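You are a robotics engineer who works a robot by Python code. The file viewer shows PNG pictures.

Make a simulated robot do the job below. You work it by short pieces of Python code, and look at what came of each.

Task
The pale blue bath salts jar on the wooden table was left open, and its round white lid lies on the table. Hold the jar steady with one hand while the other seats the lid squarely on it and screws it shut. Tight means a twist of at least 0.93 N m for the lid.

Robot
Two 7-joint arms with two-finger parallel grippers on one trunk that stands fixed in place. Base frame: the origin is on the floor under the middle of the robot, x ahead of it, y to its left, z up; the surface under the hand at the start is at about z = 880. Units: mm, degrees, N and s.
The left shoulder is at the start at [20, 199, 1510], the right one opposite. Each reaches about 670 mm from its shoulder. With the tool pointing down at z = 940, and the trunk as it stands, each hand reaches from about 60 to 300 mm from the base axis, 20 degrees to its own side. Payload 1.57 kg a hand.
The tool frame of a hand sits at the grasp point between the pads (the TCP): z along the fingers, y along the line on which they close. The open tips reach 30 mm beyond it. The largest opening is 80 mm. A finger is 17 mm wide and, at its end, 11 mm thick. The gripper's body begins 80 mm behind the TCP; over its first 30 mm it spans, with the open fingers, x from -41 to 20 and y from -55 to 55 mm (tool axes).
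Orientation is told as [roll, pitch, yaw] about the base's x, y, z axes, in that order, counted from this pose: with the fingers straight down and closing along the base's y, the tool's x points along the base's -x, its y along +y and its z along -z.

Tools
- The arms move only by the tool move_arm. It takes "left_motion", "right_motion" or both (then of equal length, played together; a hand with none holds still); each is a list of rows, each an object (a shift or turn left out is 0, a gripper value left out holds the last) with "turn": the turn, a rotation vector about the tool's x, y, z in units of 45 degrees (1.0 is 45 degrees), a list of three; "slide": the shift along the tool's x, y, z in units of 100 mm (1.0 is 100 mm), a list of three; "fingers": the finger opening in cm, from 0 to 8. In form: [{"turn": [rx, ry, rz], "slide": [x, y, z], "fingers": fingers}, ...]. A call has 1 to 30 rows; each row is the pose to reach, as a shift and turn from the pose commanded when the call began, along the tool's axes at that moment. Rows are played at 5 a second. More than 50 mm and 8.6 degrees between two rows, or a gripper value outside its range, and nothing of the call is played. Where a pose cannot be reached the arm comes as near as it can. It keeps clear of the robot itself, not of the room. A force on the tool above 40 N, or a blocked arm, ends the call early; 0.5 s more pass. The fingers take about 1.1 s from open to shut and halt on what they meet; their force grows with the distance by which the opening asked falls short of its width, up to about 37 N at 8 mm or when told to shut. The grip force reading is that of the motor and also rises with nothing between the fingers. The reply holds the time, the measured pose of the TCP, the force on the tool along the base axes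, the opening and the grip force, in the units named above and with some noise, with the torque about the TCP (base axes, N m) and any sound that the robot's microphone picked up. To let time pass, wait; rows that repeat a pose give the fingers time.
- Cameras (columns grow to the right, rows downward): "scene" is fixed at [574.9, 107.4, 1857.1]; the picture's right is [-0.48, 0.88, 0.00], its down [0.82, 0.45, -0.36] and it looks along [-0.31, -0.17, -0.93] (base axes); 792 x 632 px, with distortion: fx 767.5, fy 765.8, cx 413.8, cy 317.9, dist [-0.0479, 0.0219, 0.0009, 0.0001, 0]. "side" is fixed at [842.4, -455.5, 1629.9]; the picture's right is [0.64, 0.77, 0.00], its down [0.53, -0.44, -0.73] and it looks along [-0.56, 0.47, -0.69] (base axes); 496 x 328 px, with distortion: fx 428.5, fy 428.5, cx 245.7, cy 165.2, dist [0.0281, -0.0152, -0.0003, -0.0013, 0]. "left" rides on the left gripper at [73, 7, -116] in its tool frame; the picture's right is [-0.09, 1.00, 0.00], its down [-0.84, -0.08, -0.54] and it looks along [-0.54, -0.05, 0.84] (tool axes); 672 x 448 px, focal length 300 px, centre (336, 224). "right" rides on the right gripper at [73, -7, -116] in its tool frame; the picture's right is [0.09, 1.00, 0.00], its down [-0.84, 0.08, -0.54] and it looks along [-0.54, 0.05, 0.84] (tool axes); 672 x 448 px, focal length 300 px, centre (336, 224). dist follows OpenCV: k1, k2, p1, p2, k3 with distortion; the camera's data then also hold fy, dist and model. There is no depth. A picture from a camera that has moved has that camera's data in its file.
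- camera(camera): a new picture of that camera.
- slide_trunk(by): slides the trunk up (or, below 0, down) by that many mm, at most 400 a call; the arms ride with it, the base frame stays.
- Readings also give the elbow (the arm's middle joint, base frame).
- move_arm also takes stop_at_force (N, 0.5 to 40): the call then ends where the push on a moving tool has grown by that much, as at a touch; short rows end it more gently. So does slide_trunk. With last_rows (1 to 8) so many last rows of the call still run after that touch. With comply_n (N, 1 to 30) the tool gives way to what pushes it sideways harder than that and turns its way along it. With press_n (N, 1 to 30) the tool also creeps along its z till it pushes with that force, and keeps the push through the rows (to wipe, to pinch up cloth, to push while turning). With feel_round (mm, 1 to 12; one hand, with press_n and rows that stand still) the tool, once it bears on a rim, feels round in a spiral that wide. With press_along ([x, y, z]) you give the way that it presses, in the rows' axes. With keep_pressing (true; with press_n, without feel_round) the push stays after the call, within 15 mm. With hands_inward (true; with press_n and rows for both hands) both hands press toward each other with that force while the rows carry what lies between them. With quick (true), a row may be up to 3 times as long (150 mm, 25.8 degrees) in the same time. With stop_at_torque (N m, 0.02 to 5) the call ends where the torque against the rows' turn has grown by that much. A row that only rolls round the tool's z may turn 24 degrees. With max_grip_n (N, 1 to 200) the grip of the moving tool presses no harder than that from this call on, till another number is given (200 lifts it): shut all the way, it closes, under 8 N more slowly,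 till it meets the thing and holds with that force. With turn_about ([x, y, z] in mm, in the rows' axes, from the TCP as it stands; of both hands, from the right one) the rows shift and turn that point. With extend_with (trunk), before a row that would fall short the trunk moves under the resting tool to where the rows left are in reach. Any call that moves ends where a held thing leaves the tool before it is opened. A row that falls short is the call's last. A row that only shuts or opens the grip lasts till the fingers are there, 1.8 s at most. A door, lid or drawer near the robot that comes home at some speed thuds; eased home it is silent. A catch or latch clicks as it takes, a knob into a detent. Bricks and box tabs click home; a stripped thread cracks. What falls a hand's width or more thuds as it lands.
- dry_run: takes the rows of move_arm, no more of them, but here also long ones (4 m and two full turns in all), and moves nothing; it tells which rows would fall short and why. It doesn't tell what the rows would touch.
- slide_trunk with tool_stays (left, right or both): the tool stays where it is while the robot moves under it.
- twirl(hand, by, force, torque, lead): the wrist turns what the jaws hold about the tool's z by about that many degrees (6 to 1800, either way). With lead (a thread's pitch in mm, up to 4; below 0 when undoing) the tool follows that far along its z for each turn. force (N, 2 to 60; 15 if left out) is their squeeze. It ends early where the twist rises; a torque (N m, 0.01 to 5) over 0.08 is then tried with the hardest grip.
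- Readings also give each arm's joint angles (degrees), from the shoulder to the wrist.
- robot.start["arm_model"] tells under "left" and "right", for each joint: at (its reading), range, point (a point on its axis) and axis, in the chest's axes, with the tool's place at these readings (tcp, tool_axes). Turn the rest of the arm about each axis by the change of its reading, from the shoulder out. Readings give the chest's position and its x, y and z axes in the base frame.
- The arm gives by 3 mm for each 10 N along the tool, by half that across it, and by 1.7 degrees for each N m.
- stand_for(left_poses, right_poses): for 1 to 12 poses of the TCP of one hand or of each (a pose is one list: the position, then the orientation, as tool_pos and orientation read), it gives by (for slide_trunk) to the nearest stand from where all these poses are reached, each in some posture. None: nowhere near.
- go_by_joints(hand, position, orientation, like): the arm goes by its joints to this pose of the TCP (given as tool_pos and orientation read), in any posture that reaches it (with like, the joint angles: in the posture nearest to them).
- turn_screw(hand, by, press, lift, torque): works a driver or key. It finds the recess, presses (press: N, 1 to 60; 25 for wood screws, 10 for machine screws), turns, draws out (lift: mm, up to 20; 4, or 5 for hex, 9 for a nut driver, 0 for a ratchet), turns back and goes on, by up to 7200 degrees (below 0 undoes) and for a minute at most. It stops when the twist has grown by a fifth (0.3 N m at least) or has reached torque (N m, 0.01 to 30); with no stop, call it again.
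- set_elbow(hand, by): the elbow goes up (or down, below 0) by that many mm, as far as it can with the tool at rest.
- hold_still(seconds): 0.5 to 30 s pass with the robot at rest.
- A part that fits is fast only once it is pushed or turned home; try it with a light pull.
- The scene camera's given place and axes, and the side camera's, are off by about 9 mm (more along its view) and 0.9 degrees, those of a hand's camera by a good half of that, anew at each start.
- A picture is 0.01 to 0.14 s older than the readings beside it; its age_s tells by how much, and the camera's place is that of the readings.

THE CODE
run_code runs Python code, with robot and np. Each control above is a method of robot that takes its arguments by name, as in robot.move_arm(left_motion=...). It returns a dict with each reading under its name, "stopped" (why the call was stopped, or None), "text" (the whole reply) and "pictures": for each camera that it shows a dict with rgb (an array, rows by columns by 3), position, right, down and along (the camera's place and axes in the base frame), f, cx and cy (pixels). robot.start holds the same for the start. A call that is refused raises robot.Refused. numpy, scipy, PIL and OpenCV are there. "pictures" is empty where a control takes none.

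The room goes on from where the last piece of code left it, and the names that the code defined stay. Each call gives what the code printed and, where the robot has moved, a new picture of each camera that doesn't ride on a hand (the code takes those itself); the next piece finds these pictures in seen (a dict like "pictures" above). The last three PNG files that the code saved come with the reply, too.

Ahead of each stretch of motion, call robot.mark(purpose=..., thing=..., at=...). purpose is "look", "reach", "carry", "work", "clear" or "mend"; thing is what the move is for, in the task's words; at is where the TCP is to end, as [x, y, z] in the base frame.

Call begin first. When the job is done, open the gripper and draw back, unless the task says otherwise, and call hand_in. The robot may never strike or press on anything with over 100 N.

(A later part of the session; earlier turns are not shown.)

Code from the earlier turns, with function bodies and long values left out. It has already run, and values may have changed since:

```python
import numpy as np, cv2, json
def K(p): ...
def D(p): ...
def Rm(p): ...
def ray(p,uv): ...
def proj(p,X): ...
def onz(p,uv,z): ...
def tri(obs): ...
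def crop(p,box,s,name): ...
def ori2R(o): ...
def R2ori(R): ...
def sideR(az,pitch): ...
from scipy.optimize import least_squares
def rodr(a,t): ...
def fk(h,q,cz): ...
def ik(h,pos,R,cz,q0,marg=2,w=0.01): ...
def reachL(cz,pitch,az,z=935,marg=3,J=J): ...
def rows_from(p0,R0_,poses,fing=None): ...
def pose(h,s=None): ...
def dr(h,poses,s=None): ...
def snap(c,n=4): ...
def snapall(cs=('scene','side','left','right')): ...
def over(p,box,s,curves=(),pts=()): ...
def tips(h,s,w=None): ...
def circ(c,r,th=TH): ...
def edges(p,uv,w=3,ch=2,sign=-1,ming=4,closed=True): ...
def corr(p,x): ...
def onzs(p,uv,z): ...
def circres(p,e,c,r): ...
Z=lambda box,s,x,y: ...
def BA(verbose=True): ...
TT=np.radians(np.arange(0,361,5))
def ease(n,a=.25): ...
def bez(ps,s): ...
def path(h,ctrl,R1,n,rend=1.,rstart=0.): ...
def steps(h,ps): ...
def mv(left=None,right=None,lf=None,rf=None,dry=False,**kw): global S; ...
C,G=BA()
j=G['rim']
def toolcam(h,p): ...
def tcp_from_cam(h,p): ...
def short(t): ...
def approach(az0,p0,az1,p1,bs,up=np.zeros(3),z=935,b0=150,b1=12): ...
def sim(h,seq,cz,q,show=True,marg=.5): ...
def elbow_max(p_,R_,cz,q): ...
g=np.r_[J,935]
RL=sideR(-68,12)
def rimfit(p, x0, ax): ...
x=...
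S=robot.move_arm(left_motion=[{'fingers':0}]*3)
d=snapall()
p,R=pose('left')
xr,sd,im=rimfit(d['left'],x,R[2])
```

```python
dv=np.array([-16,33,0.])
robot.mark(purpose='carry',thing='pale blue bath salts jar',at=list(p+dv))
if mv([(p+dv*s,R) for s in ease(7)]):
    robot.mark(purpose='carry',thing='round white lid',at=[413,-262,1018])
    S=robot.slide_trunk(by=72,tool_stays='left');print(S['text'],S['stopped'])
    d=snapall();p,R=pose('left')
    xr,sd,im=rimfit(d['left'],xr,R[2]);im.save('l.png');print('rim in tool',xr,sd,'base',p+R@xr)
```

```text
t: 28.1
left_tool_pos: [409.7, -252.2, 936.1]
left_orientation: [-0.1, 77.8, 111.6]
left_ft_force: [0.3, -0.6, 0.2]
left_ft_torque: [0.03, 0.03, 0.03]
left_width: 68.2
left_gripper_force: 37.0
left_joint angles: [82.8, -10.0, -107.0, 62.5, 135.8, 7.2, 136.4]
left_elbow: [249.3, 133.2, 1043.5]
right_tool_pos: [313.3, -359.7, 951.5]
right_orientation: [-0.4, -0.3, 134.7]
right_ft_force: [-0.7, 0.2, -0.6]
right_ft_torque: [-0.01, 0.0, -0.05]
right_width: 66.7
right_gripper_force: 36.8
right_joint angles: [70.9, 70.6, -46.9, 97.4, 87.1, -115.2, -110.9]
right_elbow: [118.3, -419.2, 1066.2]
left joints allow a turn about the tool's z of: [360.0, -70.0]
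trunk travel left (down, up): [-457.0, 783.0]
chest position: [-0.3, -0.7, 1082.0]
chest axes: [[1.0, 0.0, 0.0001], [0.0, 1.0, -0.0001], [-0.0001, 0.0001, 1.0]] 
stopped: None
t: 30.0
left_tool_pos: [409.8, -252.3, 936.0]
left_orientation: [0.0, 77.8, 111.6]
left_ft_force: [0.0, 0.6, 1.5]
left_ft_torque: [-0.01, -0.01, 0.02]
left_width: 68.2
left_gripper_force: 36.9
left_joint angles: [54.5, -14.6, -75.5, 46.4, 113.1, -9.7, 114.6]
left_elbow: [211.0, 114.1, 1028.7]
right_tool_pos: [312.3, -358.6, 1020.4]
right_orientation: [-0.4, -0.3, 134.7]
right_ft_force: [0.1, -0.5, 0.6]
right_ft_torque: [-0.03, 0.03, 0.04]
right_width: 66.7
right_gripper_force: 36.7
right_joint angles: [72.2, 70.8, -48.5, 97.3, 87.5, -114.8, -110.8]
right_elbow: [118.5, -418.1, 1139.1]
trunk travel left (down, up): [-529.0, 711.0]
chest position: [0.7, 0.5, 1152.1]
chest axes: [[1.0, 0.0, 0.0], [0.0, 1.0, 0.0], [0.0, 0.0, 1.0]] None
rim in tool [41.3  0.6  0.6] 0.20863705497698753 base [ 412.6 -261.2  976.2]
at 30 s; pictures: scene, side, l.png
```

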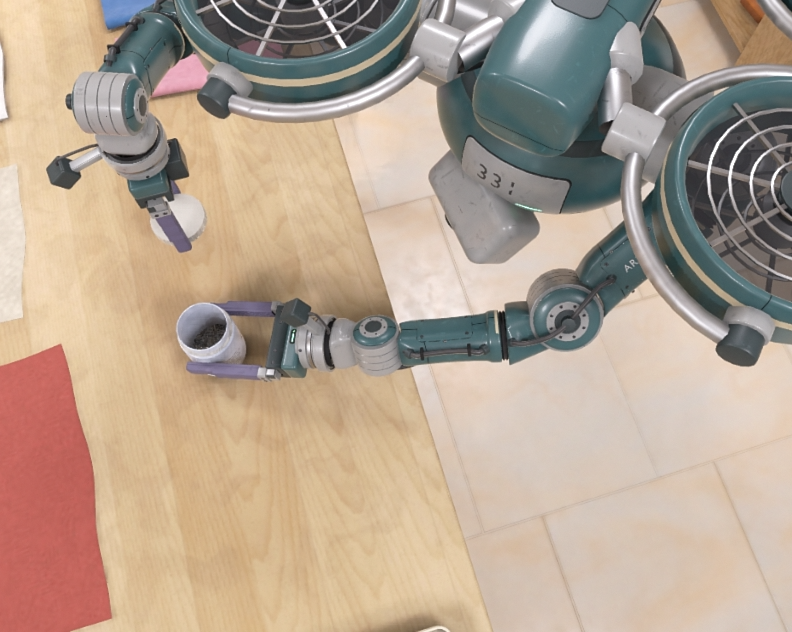

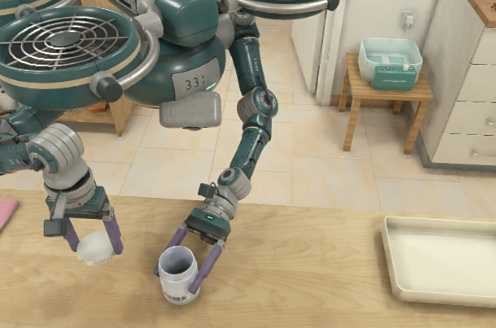

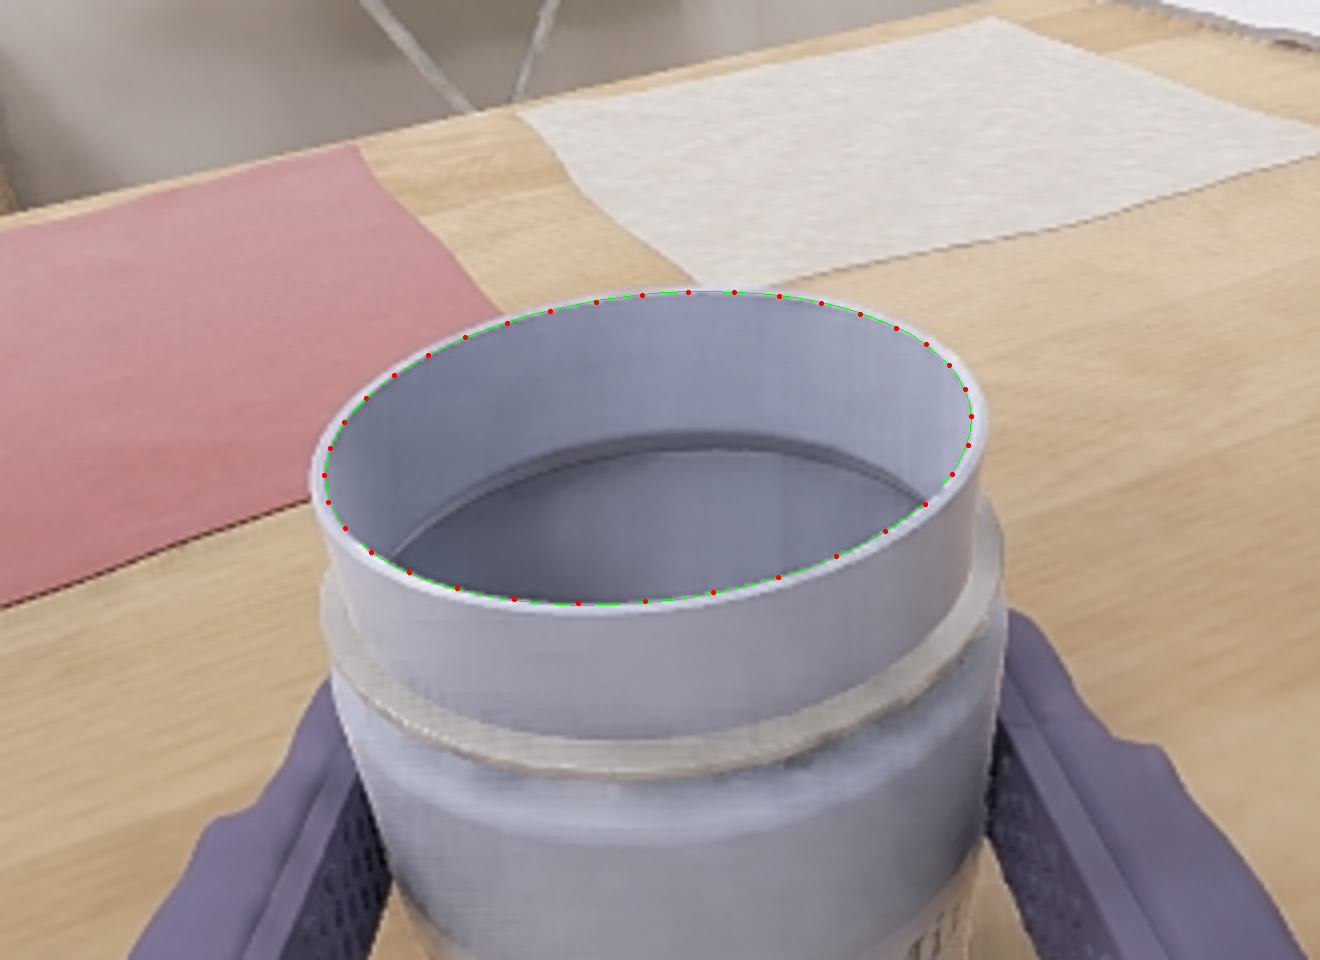

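```python
J2=np.array([413,-261.2])
for y0 in [165,175,185]:
    a=path('right',[[385,-325,1019],np.r_[J2,1017]],ori2R([0,0,y0]),9)
    rest=[(np.r_[J2,1003],ori2R([0,0,y0]))]+[(np.r_[J2,1001],ori2R([0,0,y])) for y in range(150,-171,-20)]
    print(y0,steps('right',a),short(dr('right',a+rest)['text']),len(a+rest))
    q=sim('right',a,1152,S['right_joint angles'],False);print(q)
```

```text
165 (np.float64(21.39905637740871), np.float64(4.344813703701082)) row 21, 22, 23, 24, 25, 26, 27 (row 21: joint 7 at its end (1 is at the shoulder); short by 1.0 mm and 109.0 degrees [another] 27
[  84.8   39.7  -60.9   71.1   77.1 -112.8 -137.3]
175 (np.float64(21.39905637740871), np.float64(5.778354091350684)) row 21, 22, 23, 24, 25, 26, 27 (row 21: joint 7 at its end (1 is at the shoulder); short by 1.0 mm and 109.0 degrees [another] 27
[  85.    39.8  -61.2   71.1   77.3 -112.7 -147.3]
185 (np.float64(21.39905637740871), np.float64(7.211952756367262)) row 21, 22, 23, 24, 25, 26, 27 (row 21: joint 7 at its end (1 is at the shoulder); short by 1.0 mm and 109.0 degrees [another] 27
[  85.1   39.9  -61.5   71.1   77.5 -112.5 -157.2]
at 30 s; pictures: scene, side
```

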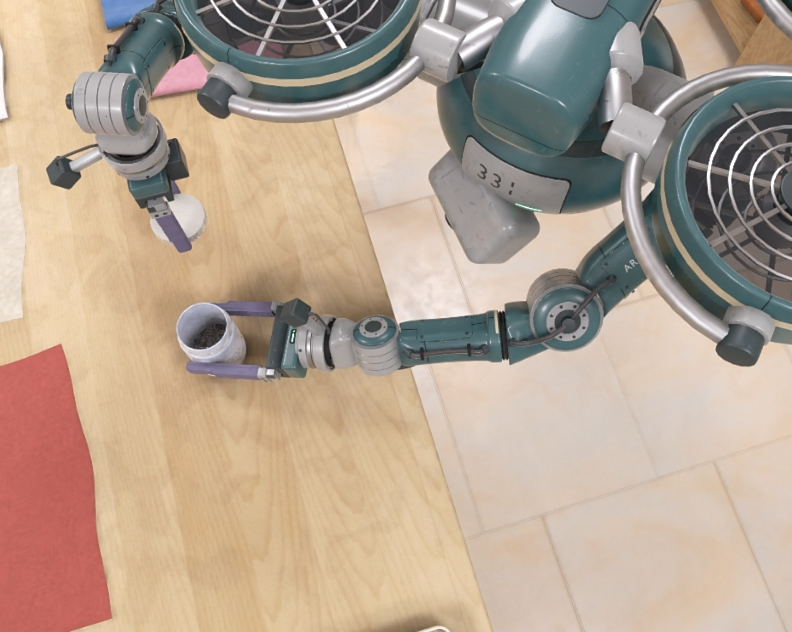

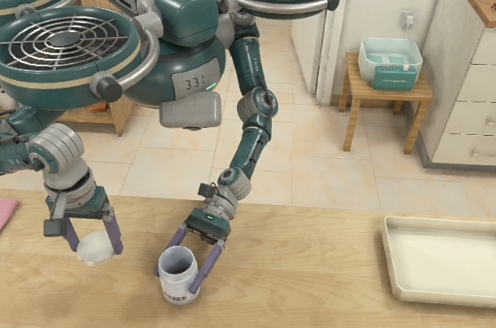

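```python
robot.mark(purpose='carry',thing='round white lid',at=[413,-261,1004])
a=path('right',[[385,-325,1019],np.r_[J2,1016]],ori2R([0,0,188]),10)
if mv(None,a):
    d=snapall();p,R=pose('right');q=corr(d['left'],C['left'])
    over(q,(170,0,500,240),4,[proj(q,circ(p-[0,0,21.5],33.8,TT)),proj(q,circ(p-[0,0,33.5],33.8,TT))]).save('l.png')
    q=corr(d['right'],C['right']);over(q,(230,60,450,290),4,[proj(q,circ([*J2,962],34.5,TT))]).save('r.png')
```

```text
t: 32.4
left_tool_pos: [409.5, -251.8, 936.0]
left_orientation: [0.0, 77.8, 111.6]
left_ft_force: [1.0, -0.2, -0.3]
left_ft_torque: [-0.04, -0.01, -0.04]
left_width: 68.2
left_gripper_force: 36.9
left_joint angles: [55.0, -14.1, -76.6, 47.2, 113.0, -9.0, 116.0]
left_elbow: [210.2, 115.6, 1028.5]
right_tool_pos: [414.3, -261.5, 1018.1]
right_orientation: [0.3, -0.3, -171.9]
right_ft_force: [1.5, 0.5, -0.2]
right_ft_torque: [0.0, 0.0, -0.05]
right_width: 66.7
right_gripper_force: 36.6
right_joint angles: [92.3, 41.7, -74.6, 70.5, 85.7, -106.8, -159.8]
right_elbow: [215.2, -338.2, 1168.0]
right joints allow a turn about the tool's z of: [330.0, -10.0]
trunk travel left (down, up): [-529.0, 711.0]
chest position: [0.8, 0.6, 1151.3]
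chest axes: [[1.0, 0.0, 0.0], [0.0, 1.0, 0.0001], [0.0, -0.0001, 1.0]] 
stopped: None
at 32 s; pictures: scene, side, l.png, r.png
```

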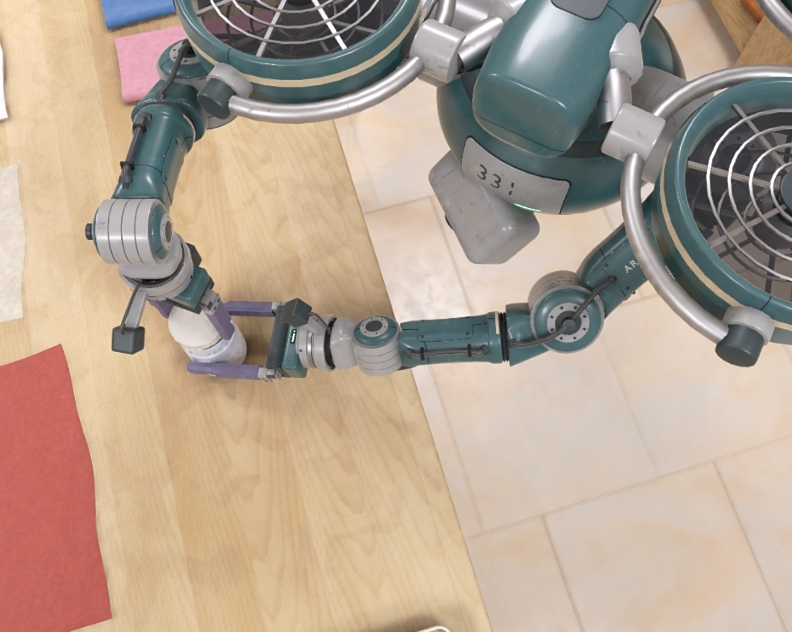

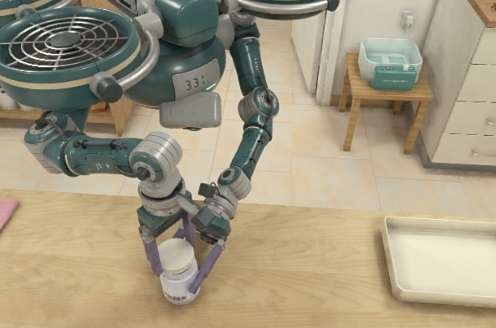

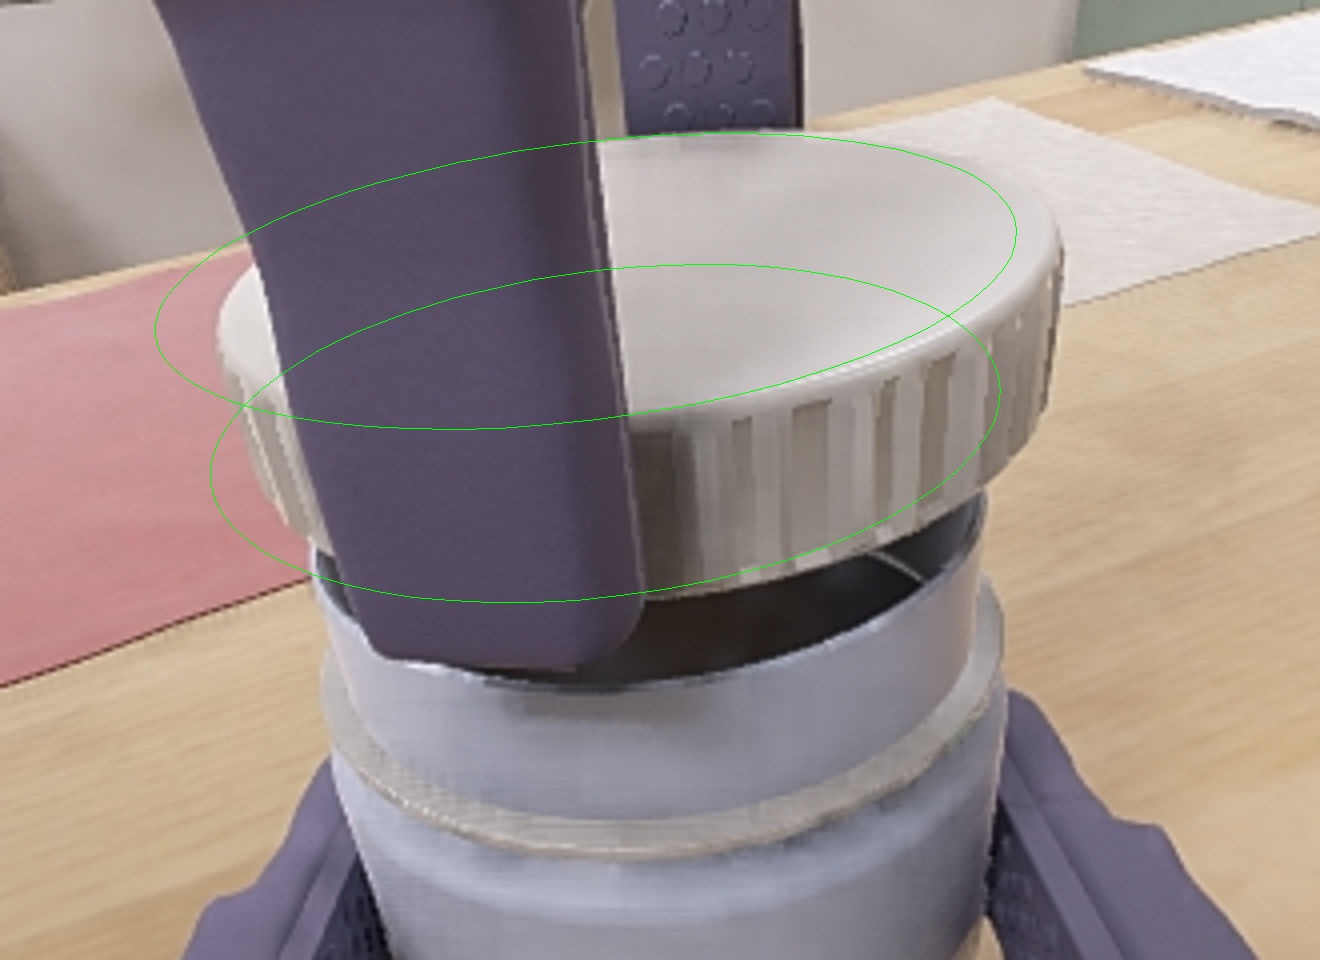

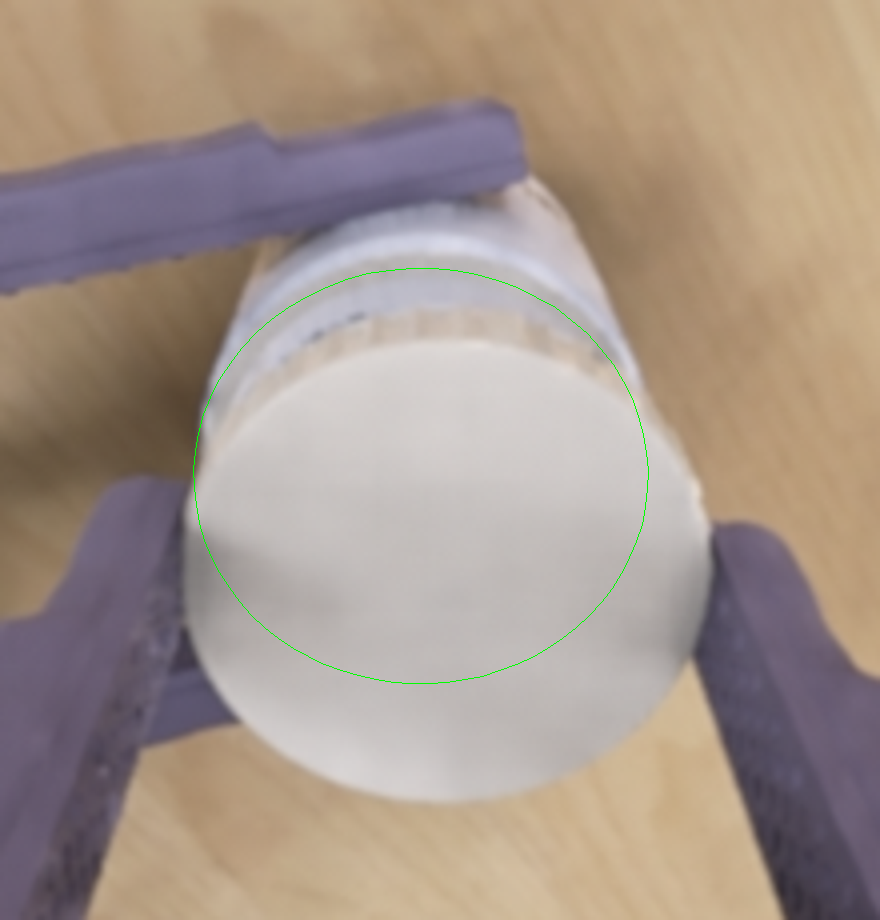

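```python
def levelcam(h,pic,s=None):
    # hand camera placed by the TCP reading of the same hand
    p,R=pose(h,s);q=toolcam(h,pic);q2=dict(q);q2['position']=p+R@q['position'];q2['right'],q2['down'],q2['along']=Rm(q)@R.T;return q2
def sil(q,uv,c):
    o,dd=ray(q,uv);n=np.array([-dd[1],dd[0]]);n/=np.linalg.norm(n);return n@(o[:2]-np.array(c[:2]))
pL,RL_=pose('left');pR,RR_=pose('right')
ql=levelcam('left',d['left']);qr=levelcam('right',d['right'])
rim=pL+RL_@xr;lid=pR+RR_@[0.1,-.2,21.5];print(rim,lid)
over(ql,(200,20,450,230),5,[proj(ql,circ([*rim[:2],z],r,TT)) for z,r in((rim[2],30.6),(rim[2]+7.5,34),(rim[2]+18.5,34),(rim[2]-14,34))]).save('l.png')
over(qr,(260,85,420,215),8,[proj(qr,circ([*lid[:2],lid[2]-k],r,TT)) for k,r in((0,33.8),(12.5,34),(34,34),(42,35),(75,35),(110,35))]).save('r.png')
over(qr,(260,85,420,215),8).save('r2.png')
for uv in [(217,335),(240,440),(1063,265),(1056,340),(1048,400)]: print(uv,round(sil(ql,Z((170,0),4,*uv),rim),2))
```

```text
[ 412.3 -260.7  976.2] [ 414.3 -261.4  996.6]
(217, 335) 31.66
(240, 440) 32.57
(1063, 265) -34.27
(1056, 340) -34.48
(1048, 400) -34.49
at 32 s; pictures: l.png, r.png, r2.png
```

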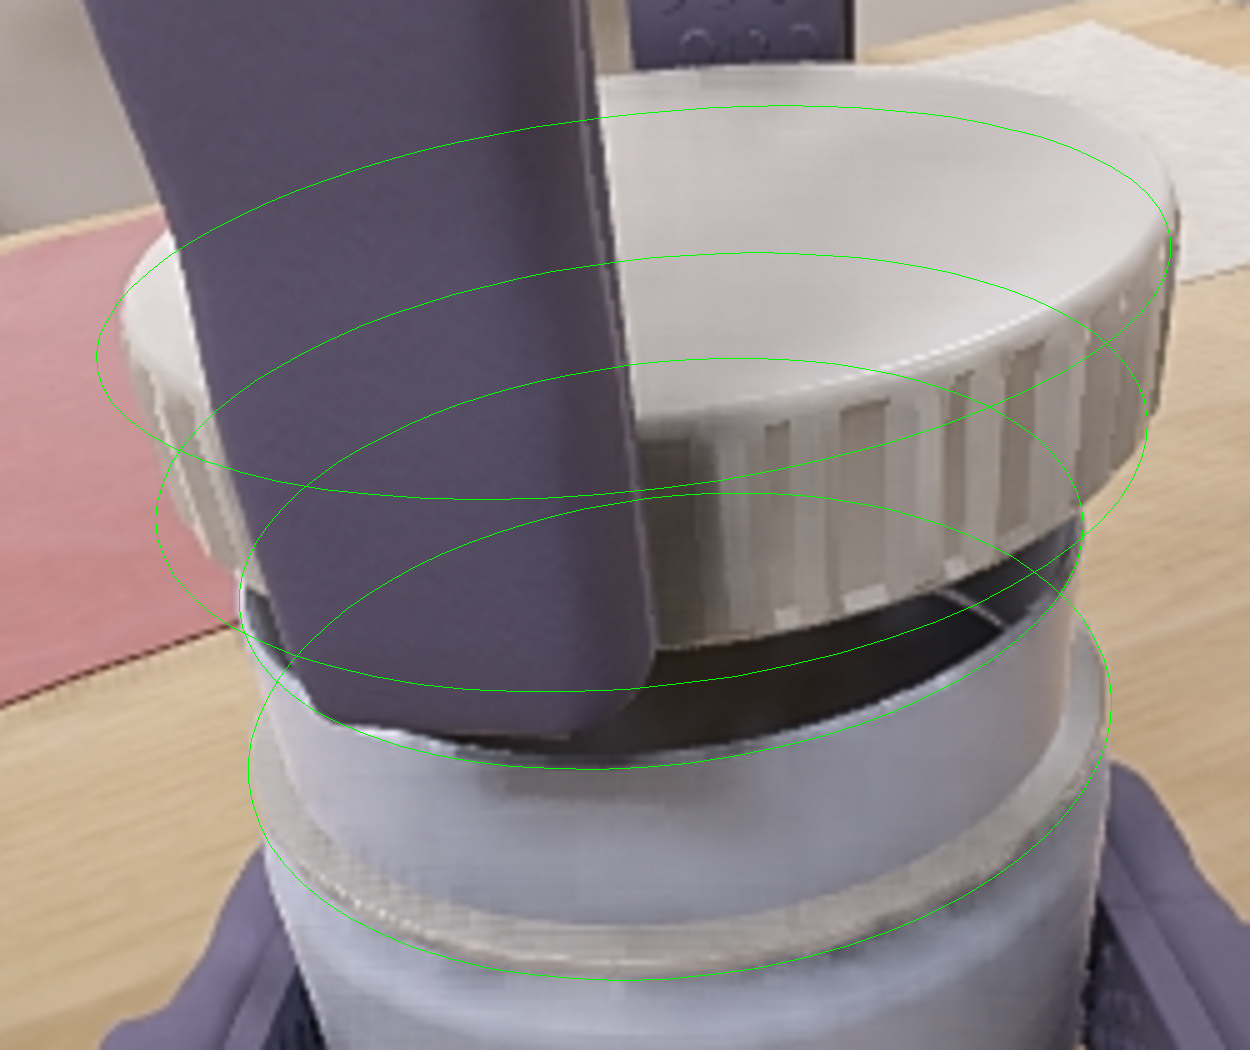

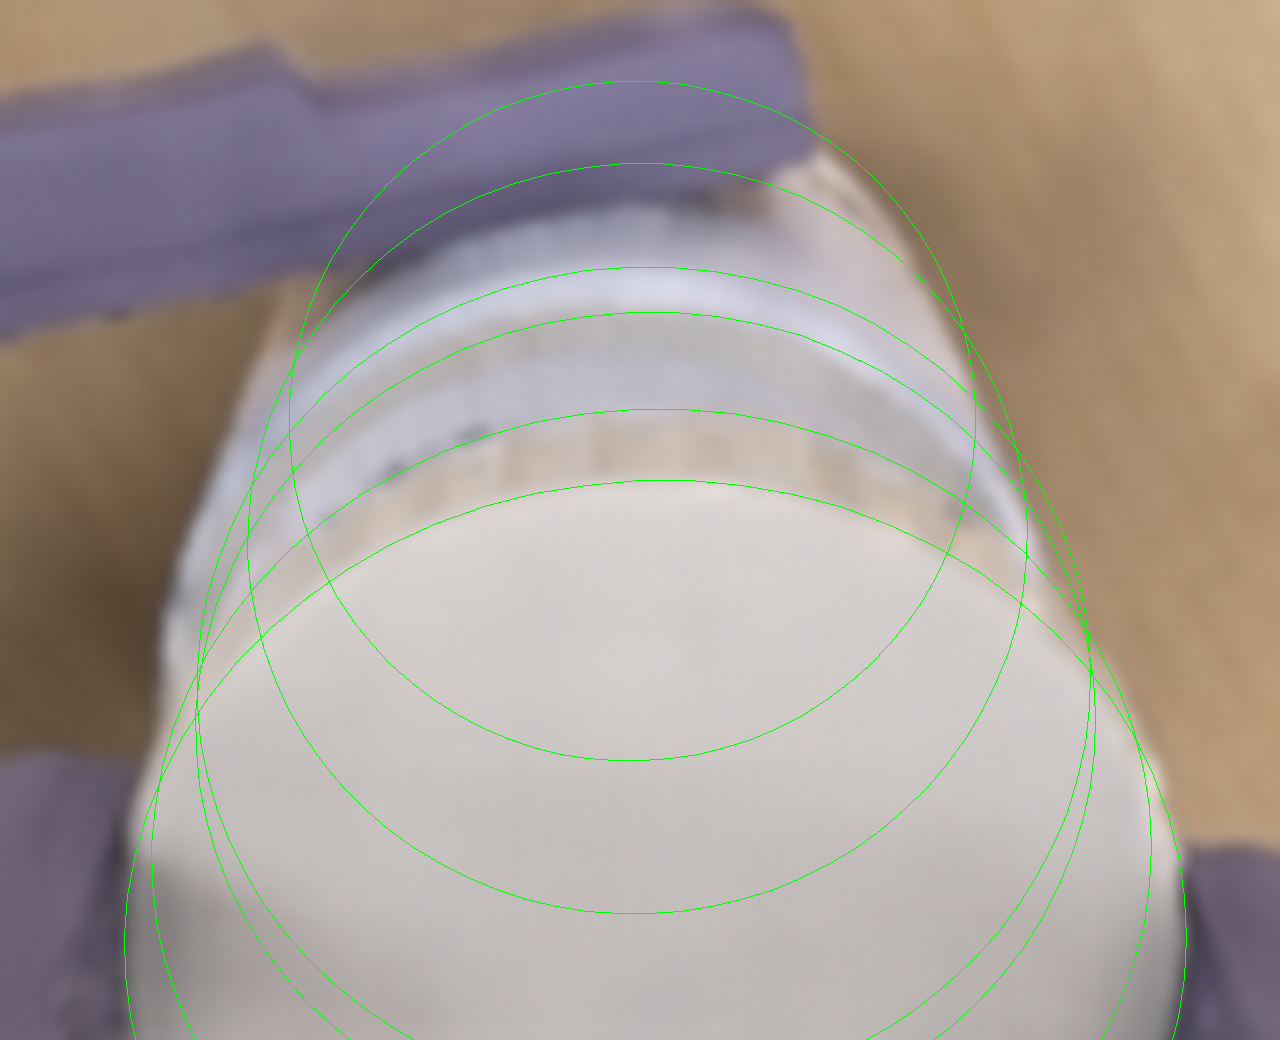

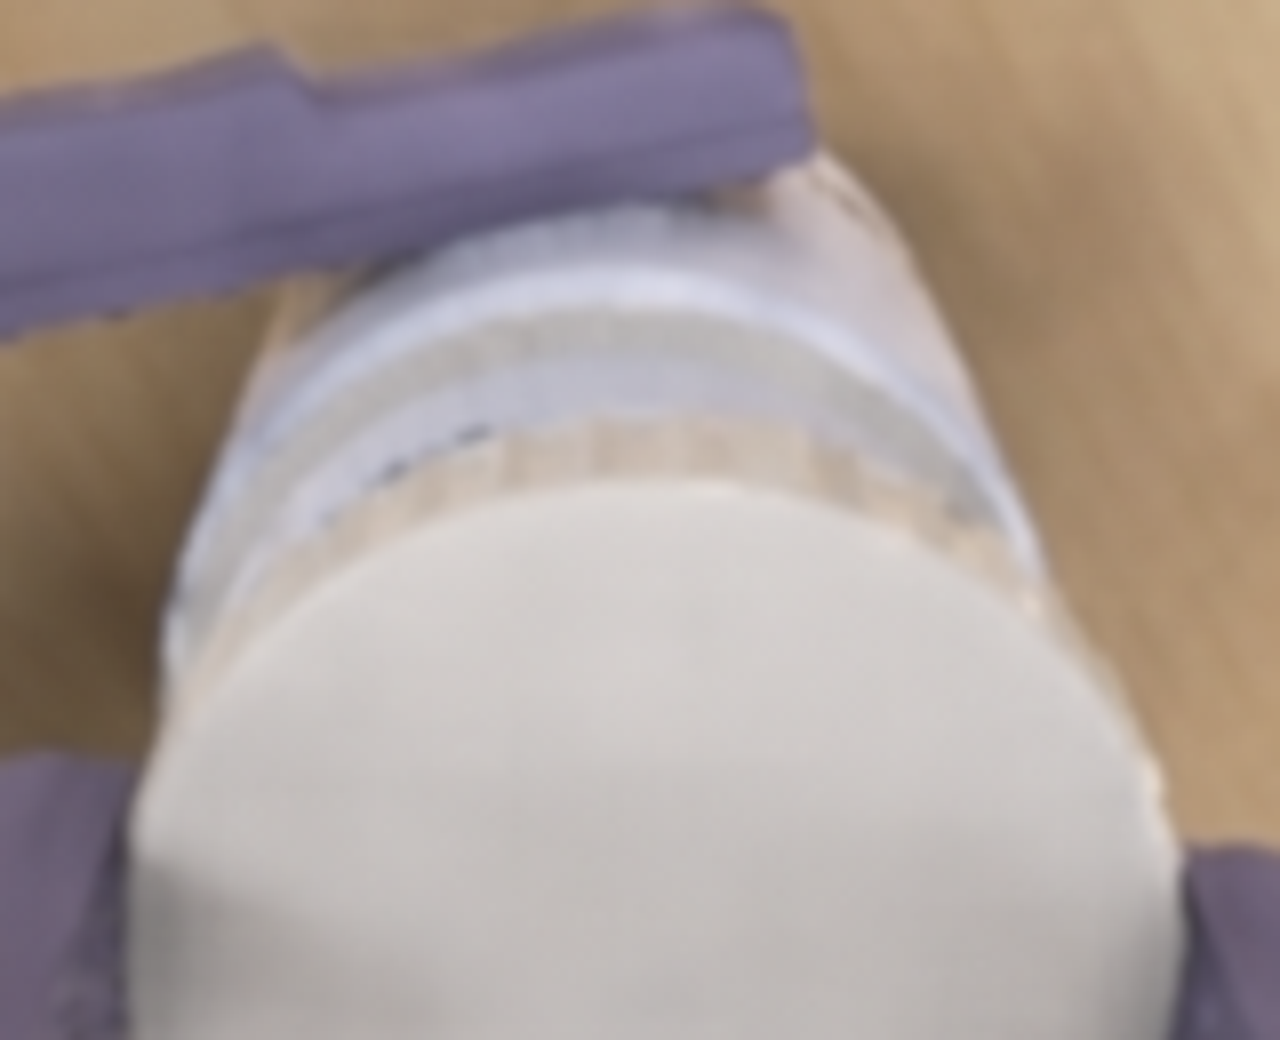

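```python
sl_=[sil(qr,Z((260,85),8,*uv),lid) for uv in [(232,430),(190,535),(1000,450),(1035,545)]];print(np.round(sl_,2))
A=np.array([[np.cos(np.radians(22)),np.sin(np.radians(22))],[np.cos(np.radians(272)),np.sin(np.radians(272))]])
off=np.linalg.solve(A,[-1.1,-np.mean(sl_)]);print('lid-jar',off)
assert np.linalg.norm(off-[-.1,-2.7])<1
t=pR[:2]-off;Rs=ori2R([0,0.05,188])
robot.mark(purpose='carry',thing='round white lid',at=[*t,1002])
if mv(None,[(np.r_[pR[:2]-off*s,pR[2]-k],Rs) for s,k in[(.6,1.5),(1,3.5),(1,5.5),(1,7.5),(1,9),(1,10.5),(1,12),(1,13.5),(1,15),(1,16.5),(1,18),(1,19.5),(1,21),(1,22.5)]],stop_at_force=4):
    d=snapall()
    over(d['left'],(200,20,450,230),5).save('l.png');over(d['right'],(260,85,420,215),6).save('r.png')
```

```text
[-37.5 -37.5  33.2  32.8]
lid-jar [-0.3 -2.3]
t: 35.2
left_tool_pos: [409.5, -252.0, 936.2]
left_orientation: [0.3, 77.8, 112.1]
left_ft_force: [-3.0, 2.0, 1.4]
left_ft_torque: [0.03, 0.05, 0.01]
left_width: 68.2
left_gripper_force: 36.7
left_joint angles: [55.2, -14.0, -76.9, 47.3, 113.1, -9.0, 116.5]
left_elbow: [210.5, 115.1, 1027.8]
right_tool_pos: [412.9, -260.8, 1002.9]
right_orientation: [0.0, 0.4, -172.1]
right_ft_force: [1.8, -1.2, -0.1]
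right_ft_torque: [-0.11, -0.06, -0.01]
right_width: 66.7
right_gripper_force: 37.1
right_joint angles: [89.9, 42.8, -74.5, 72.7, 85.2, -104.5, -158.7]
right_elbow: [213.3, -344.1, 1160.1]
right joints allow a turn about the tool's z of: [330.0, -10.0]
trunk travel left (down, up): [-527.0, 713.0]
chest position: [0.8, 0.5, 1151.2]
chest axes: [[1.0, 0.0, 0.0], [0.0, 1.0, -0.0002], [0.0, 0.0002, 1.0]]
stopped in row 11 (right hand): the force on the tool changed by as much as was asked; the commanded pose now lies on the row's line, as far along as the tool got 
stopped: stopped in row 11 (right hand): the force on the tool changed by as much as was asked; the commanded pose now lies on the row's line, as far along as the tool got
at 35 s; pictures: scene, side, l.png, r.png
```

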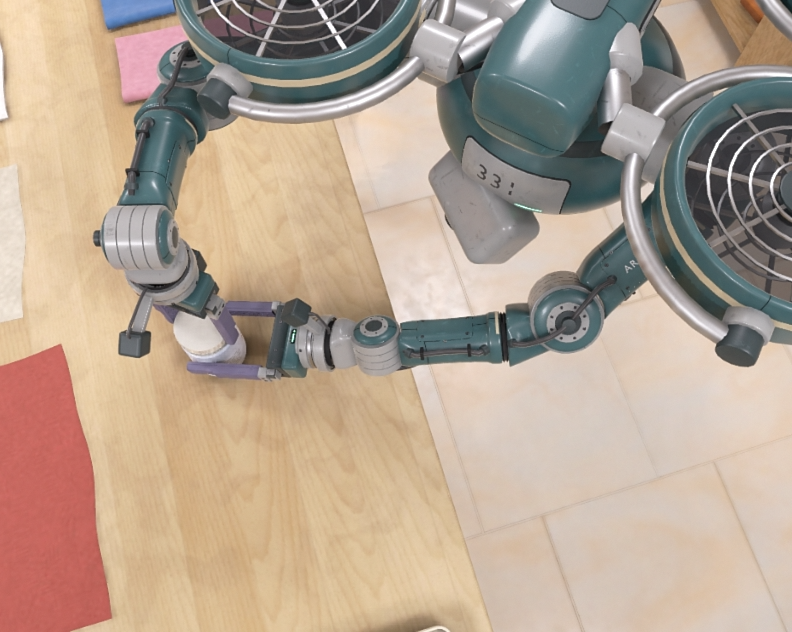

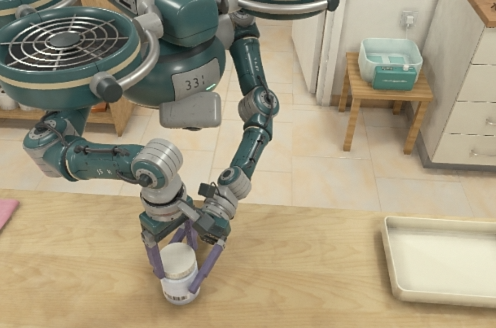

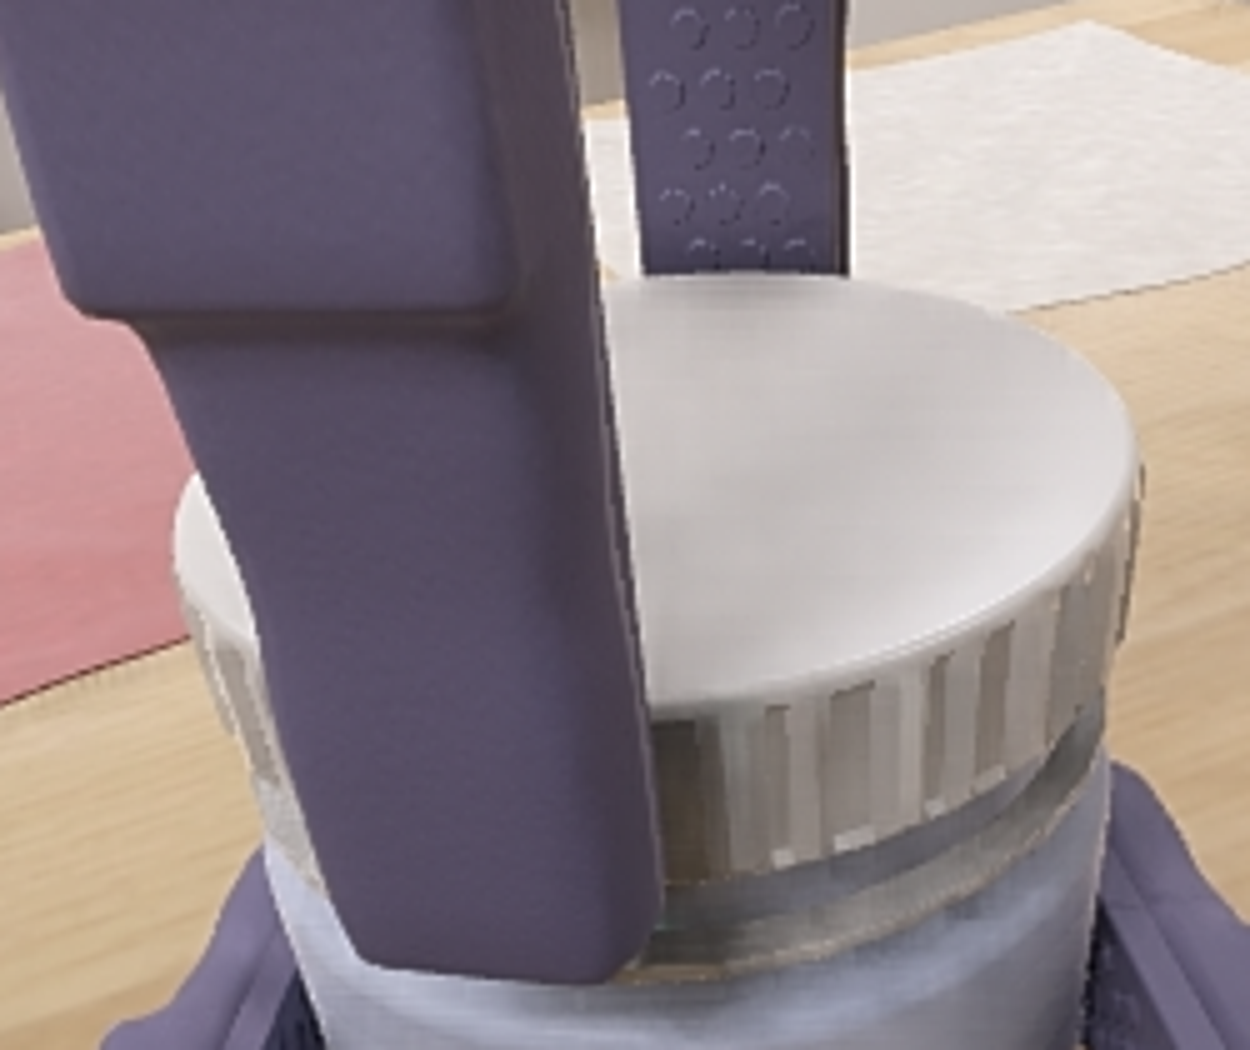

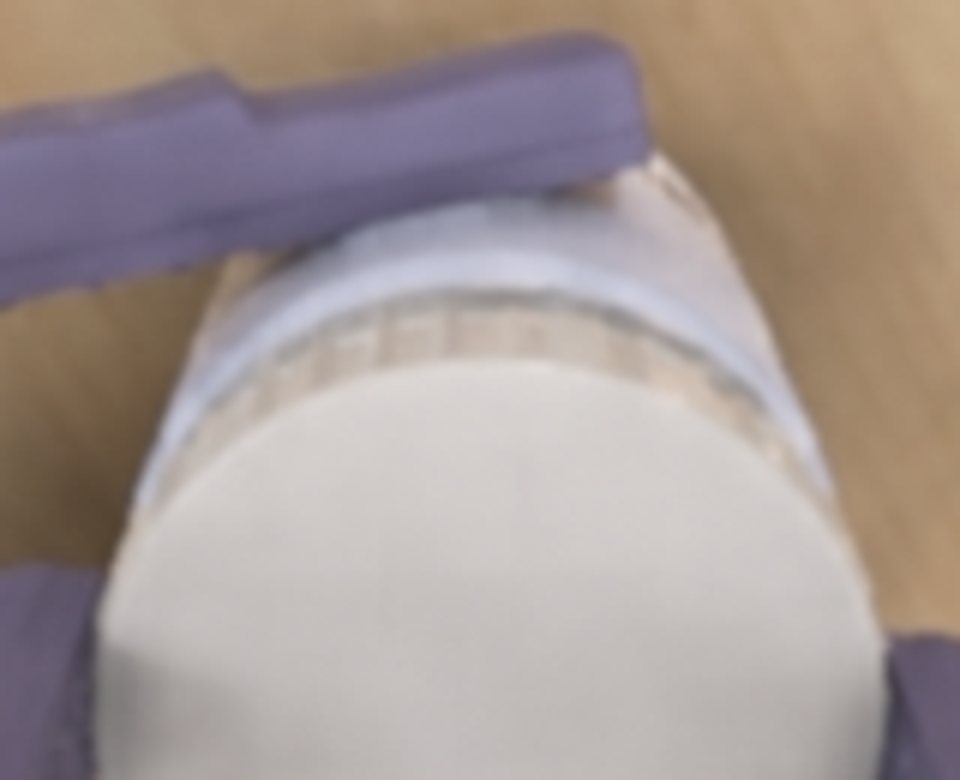

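```python
def brief(S):
    for k in ['t','right_tool_pos','right_orientation','right_ft_force','right_mean force','right_ft_torque','right_width','right_joint angles','left_tool_pos','left_orientation','left_ft_force','left_mean force','left_ft_torque','left_width']:
        if k in S: print(k,S[k])
    print('\n'.join(l for l in S['text'].split('\n') if not l.startswith(('left_','right_','t:','chest','trunk'))))
p,R=pose('right');sl=list(R.T@[.5,-.35,0]/100)
robot.mark(purpose='work',thing='round white lid',at=[413,-261,1001])
S=robot.move_arm(right_motion=[{'slide':sl}]*5,press_n=6);brief(S)
d=snapall()
ql=levelcam('left',d['left']);pL,RL_=pose('left');rim=pL+RL_@xr
over(ql,(200,20,450,230),5,[proj(ql,circ([*rim[:2],rim[2]+z],r,TT)) for z,r in((5.5,33.5),(-7,34))]).save('l.png')
rows=[{'turn':[0,0,a/45]} for a in np.arange(1,27)*12.5]
print(robot.dry_run(right_motion=rows)['text'])
```

```text
t 36.4
right_tool_pos [413.2, -261.1, 1002.8]
right_orientation [-0.1, 0.3, -172.1]
right_ft_force [2.4, -2.9, 5.4]
right_mean force [1.58, -3.18, 6.62]
right_ft_torque [-0.07, 0.01, 0.01]
right_width 66.7
right_joint angles [89.9, 42.7, -74.4, 72.5, 85.2, -104.5, -158.8]
left_tool_pos [409.7, -252.1, 936.1]
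left_orientation [0.6, 77.8, 112.3]
left_ft_force [-3.7, 2.9, 3.3]
left_mean force [-4.5, 3.41, 2.79]
left_ft_torque [0.16, 0.14, -0.03]
left_width 68.2
right joints allow a turn about the tool's z of: [330.0, -10.0]
every row is in reach
at 36 s; pictures: scene, side, l.png
```

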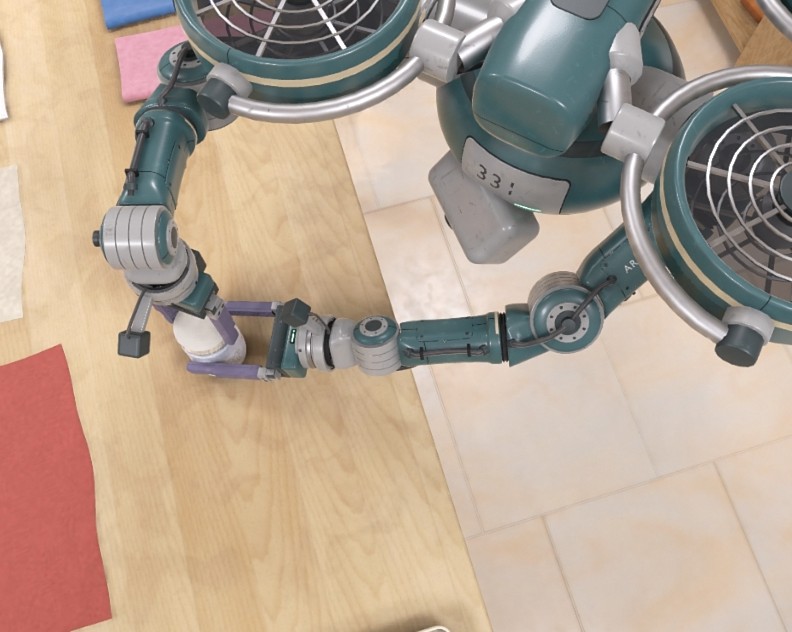

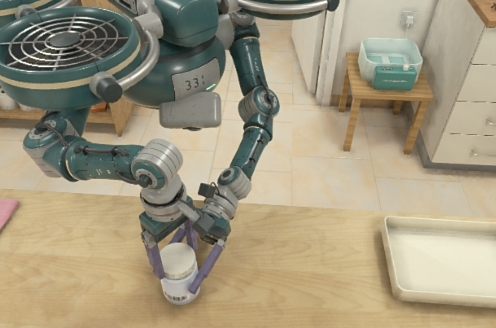

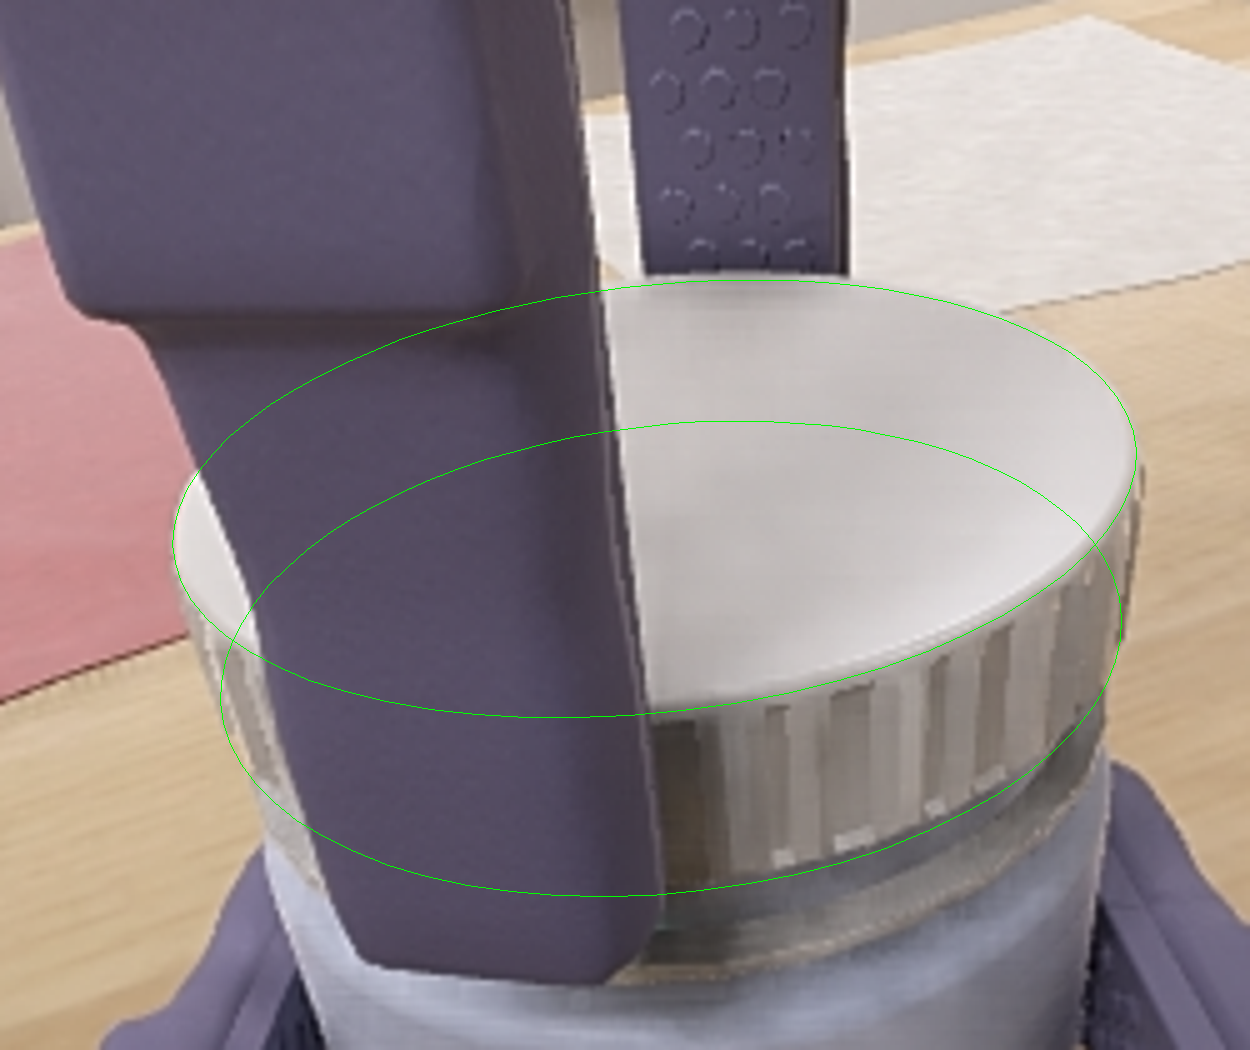

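```python
st=[6,12]+[16]*13+[12,9]+[6]*12+[3]
ang=np.cumsum(st);print(len(ang),ang[-1])
robot.mark(purpose='work',thing='round white lid',at=[413,-261,999])
S=robot.move_arm(right_motion=[{'turn':[0,0,a/45]} for a in ang],press_n=5,stop_at_torque=0.4);brief(S)
d=snapall()
ql=levelcam('left',d['left']);pL,RL_=pose('left');rim=pL+RL_@xr
over(ql,(200,20,450,230),5,[proj(ql,circ([*rim[:2],rim[2]+z],r,TT)) for z,r in((5.5,33.5),(-7,34))]).save('l.png')
q=toolcam('right',d['right']);over(q,(230,80,460,290),4,[proj(q,circ([0,0,21.5],33.8,TT))]).save('r.png')
```

```text
30 322
t 40.7
right_tool_pos [412.3, -259.9, 999.9]
right_orientation [-0.2, 0.0, -62.0]
right_ft_force [2.3, 1.1, 0.2]
right_ft_torque [0.01, -0.02, -0.66]
right_width 66.7
right_joint angles [79.4, 38.6, -55.5, 72.0, 72.4, -113.6, 89.1]
left_tool_pos [410.0, -251.9, 936.0]
left_orientation [0.6, 77.7, 112.8]
left_ft_force [-2.9, 0.0, 2.0]
left_ft_torque [-0.05, -0.03, 0.6]
left_width 67.3
right joints allow a turn about the tool's z of: [80.0, -260.0]
stopped in row 19 (right hand): the torque grew by the amount asked; the commanded pose is now the measured one
at 41 s; pictures: scene, side, l.png, r.png
```

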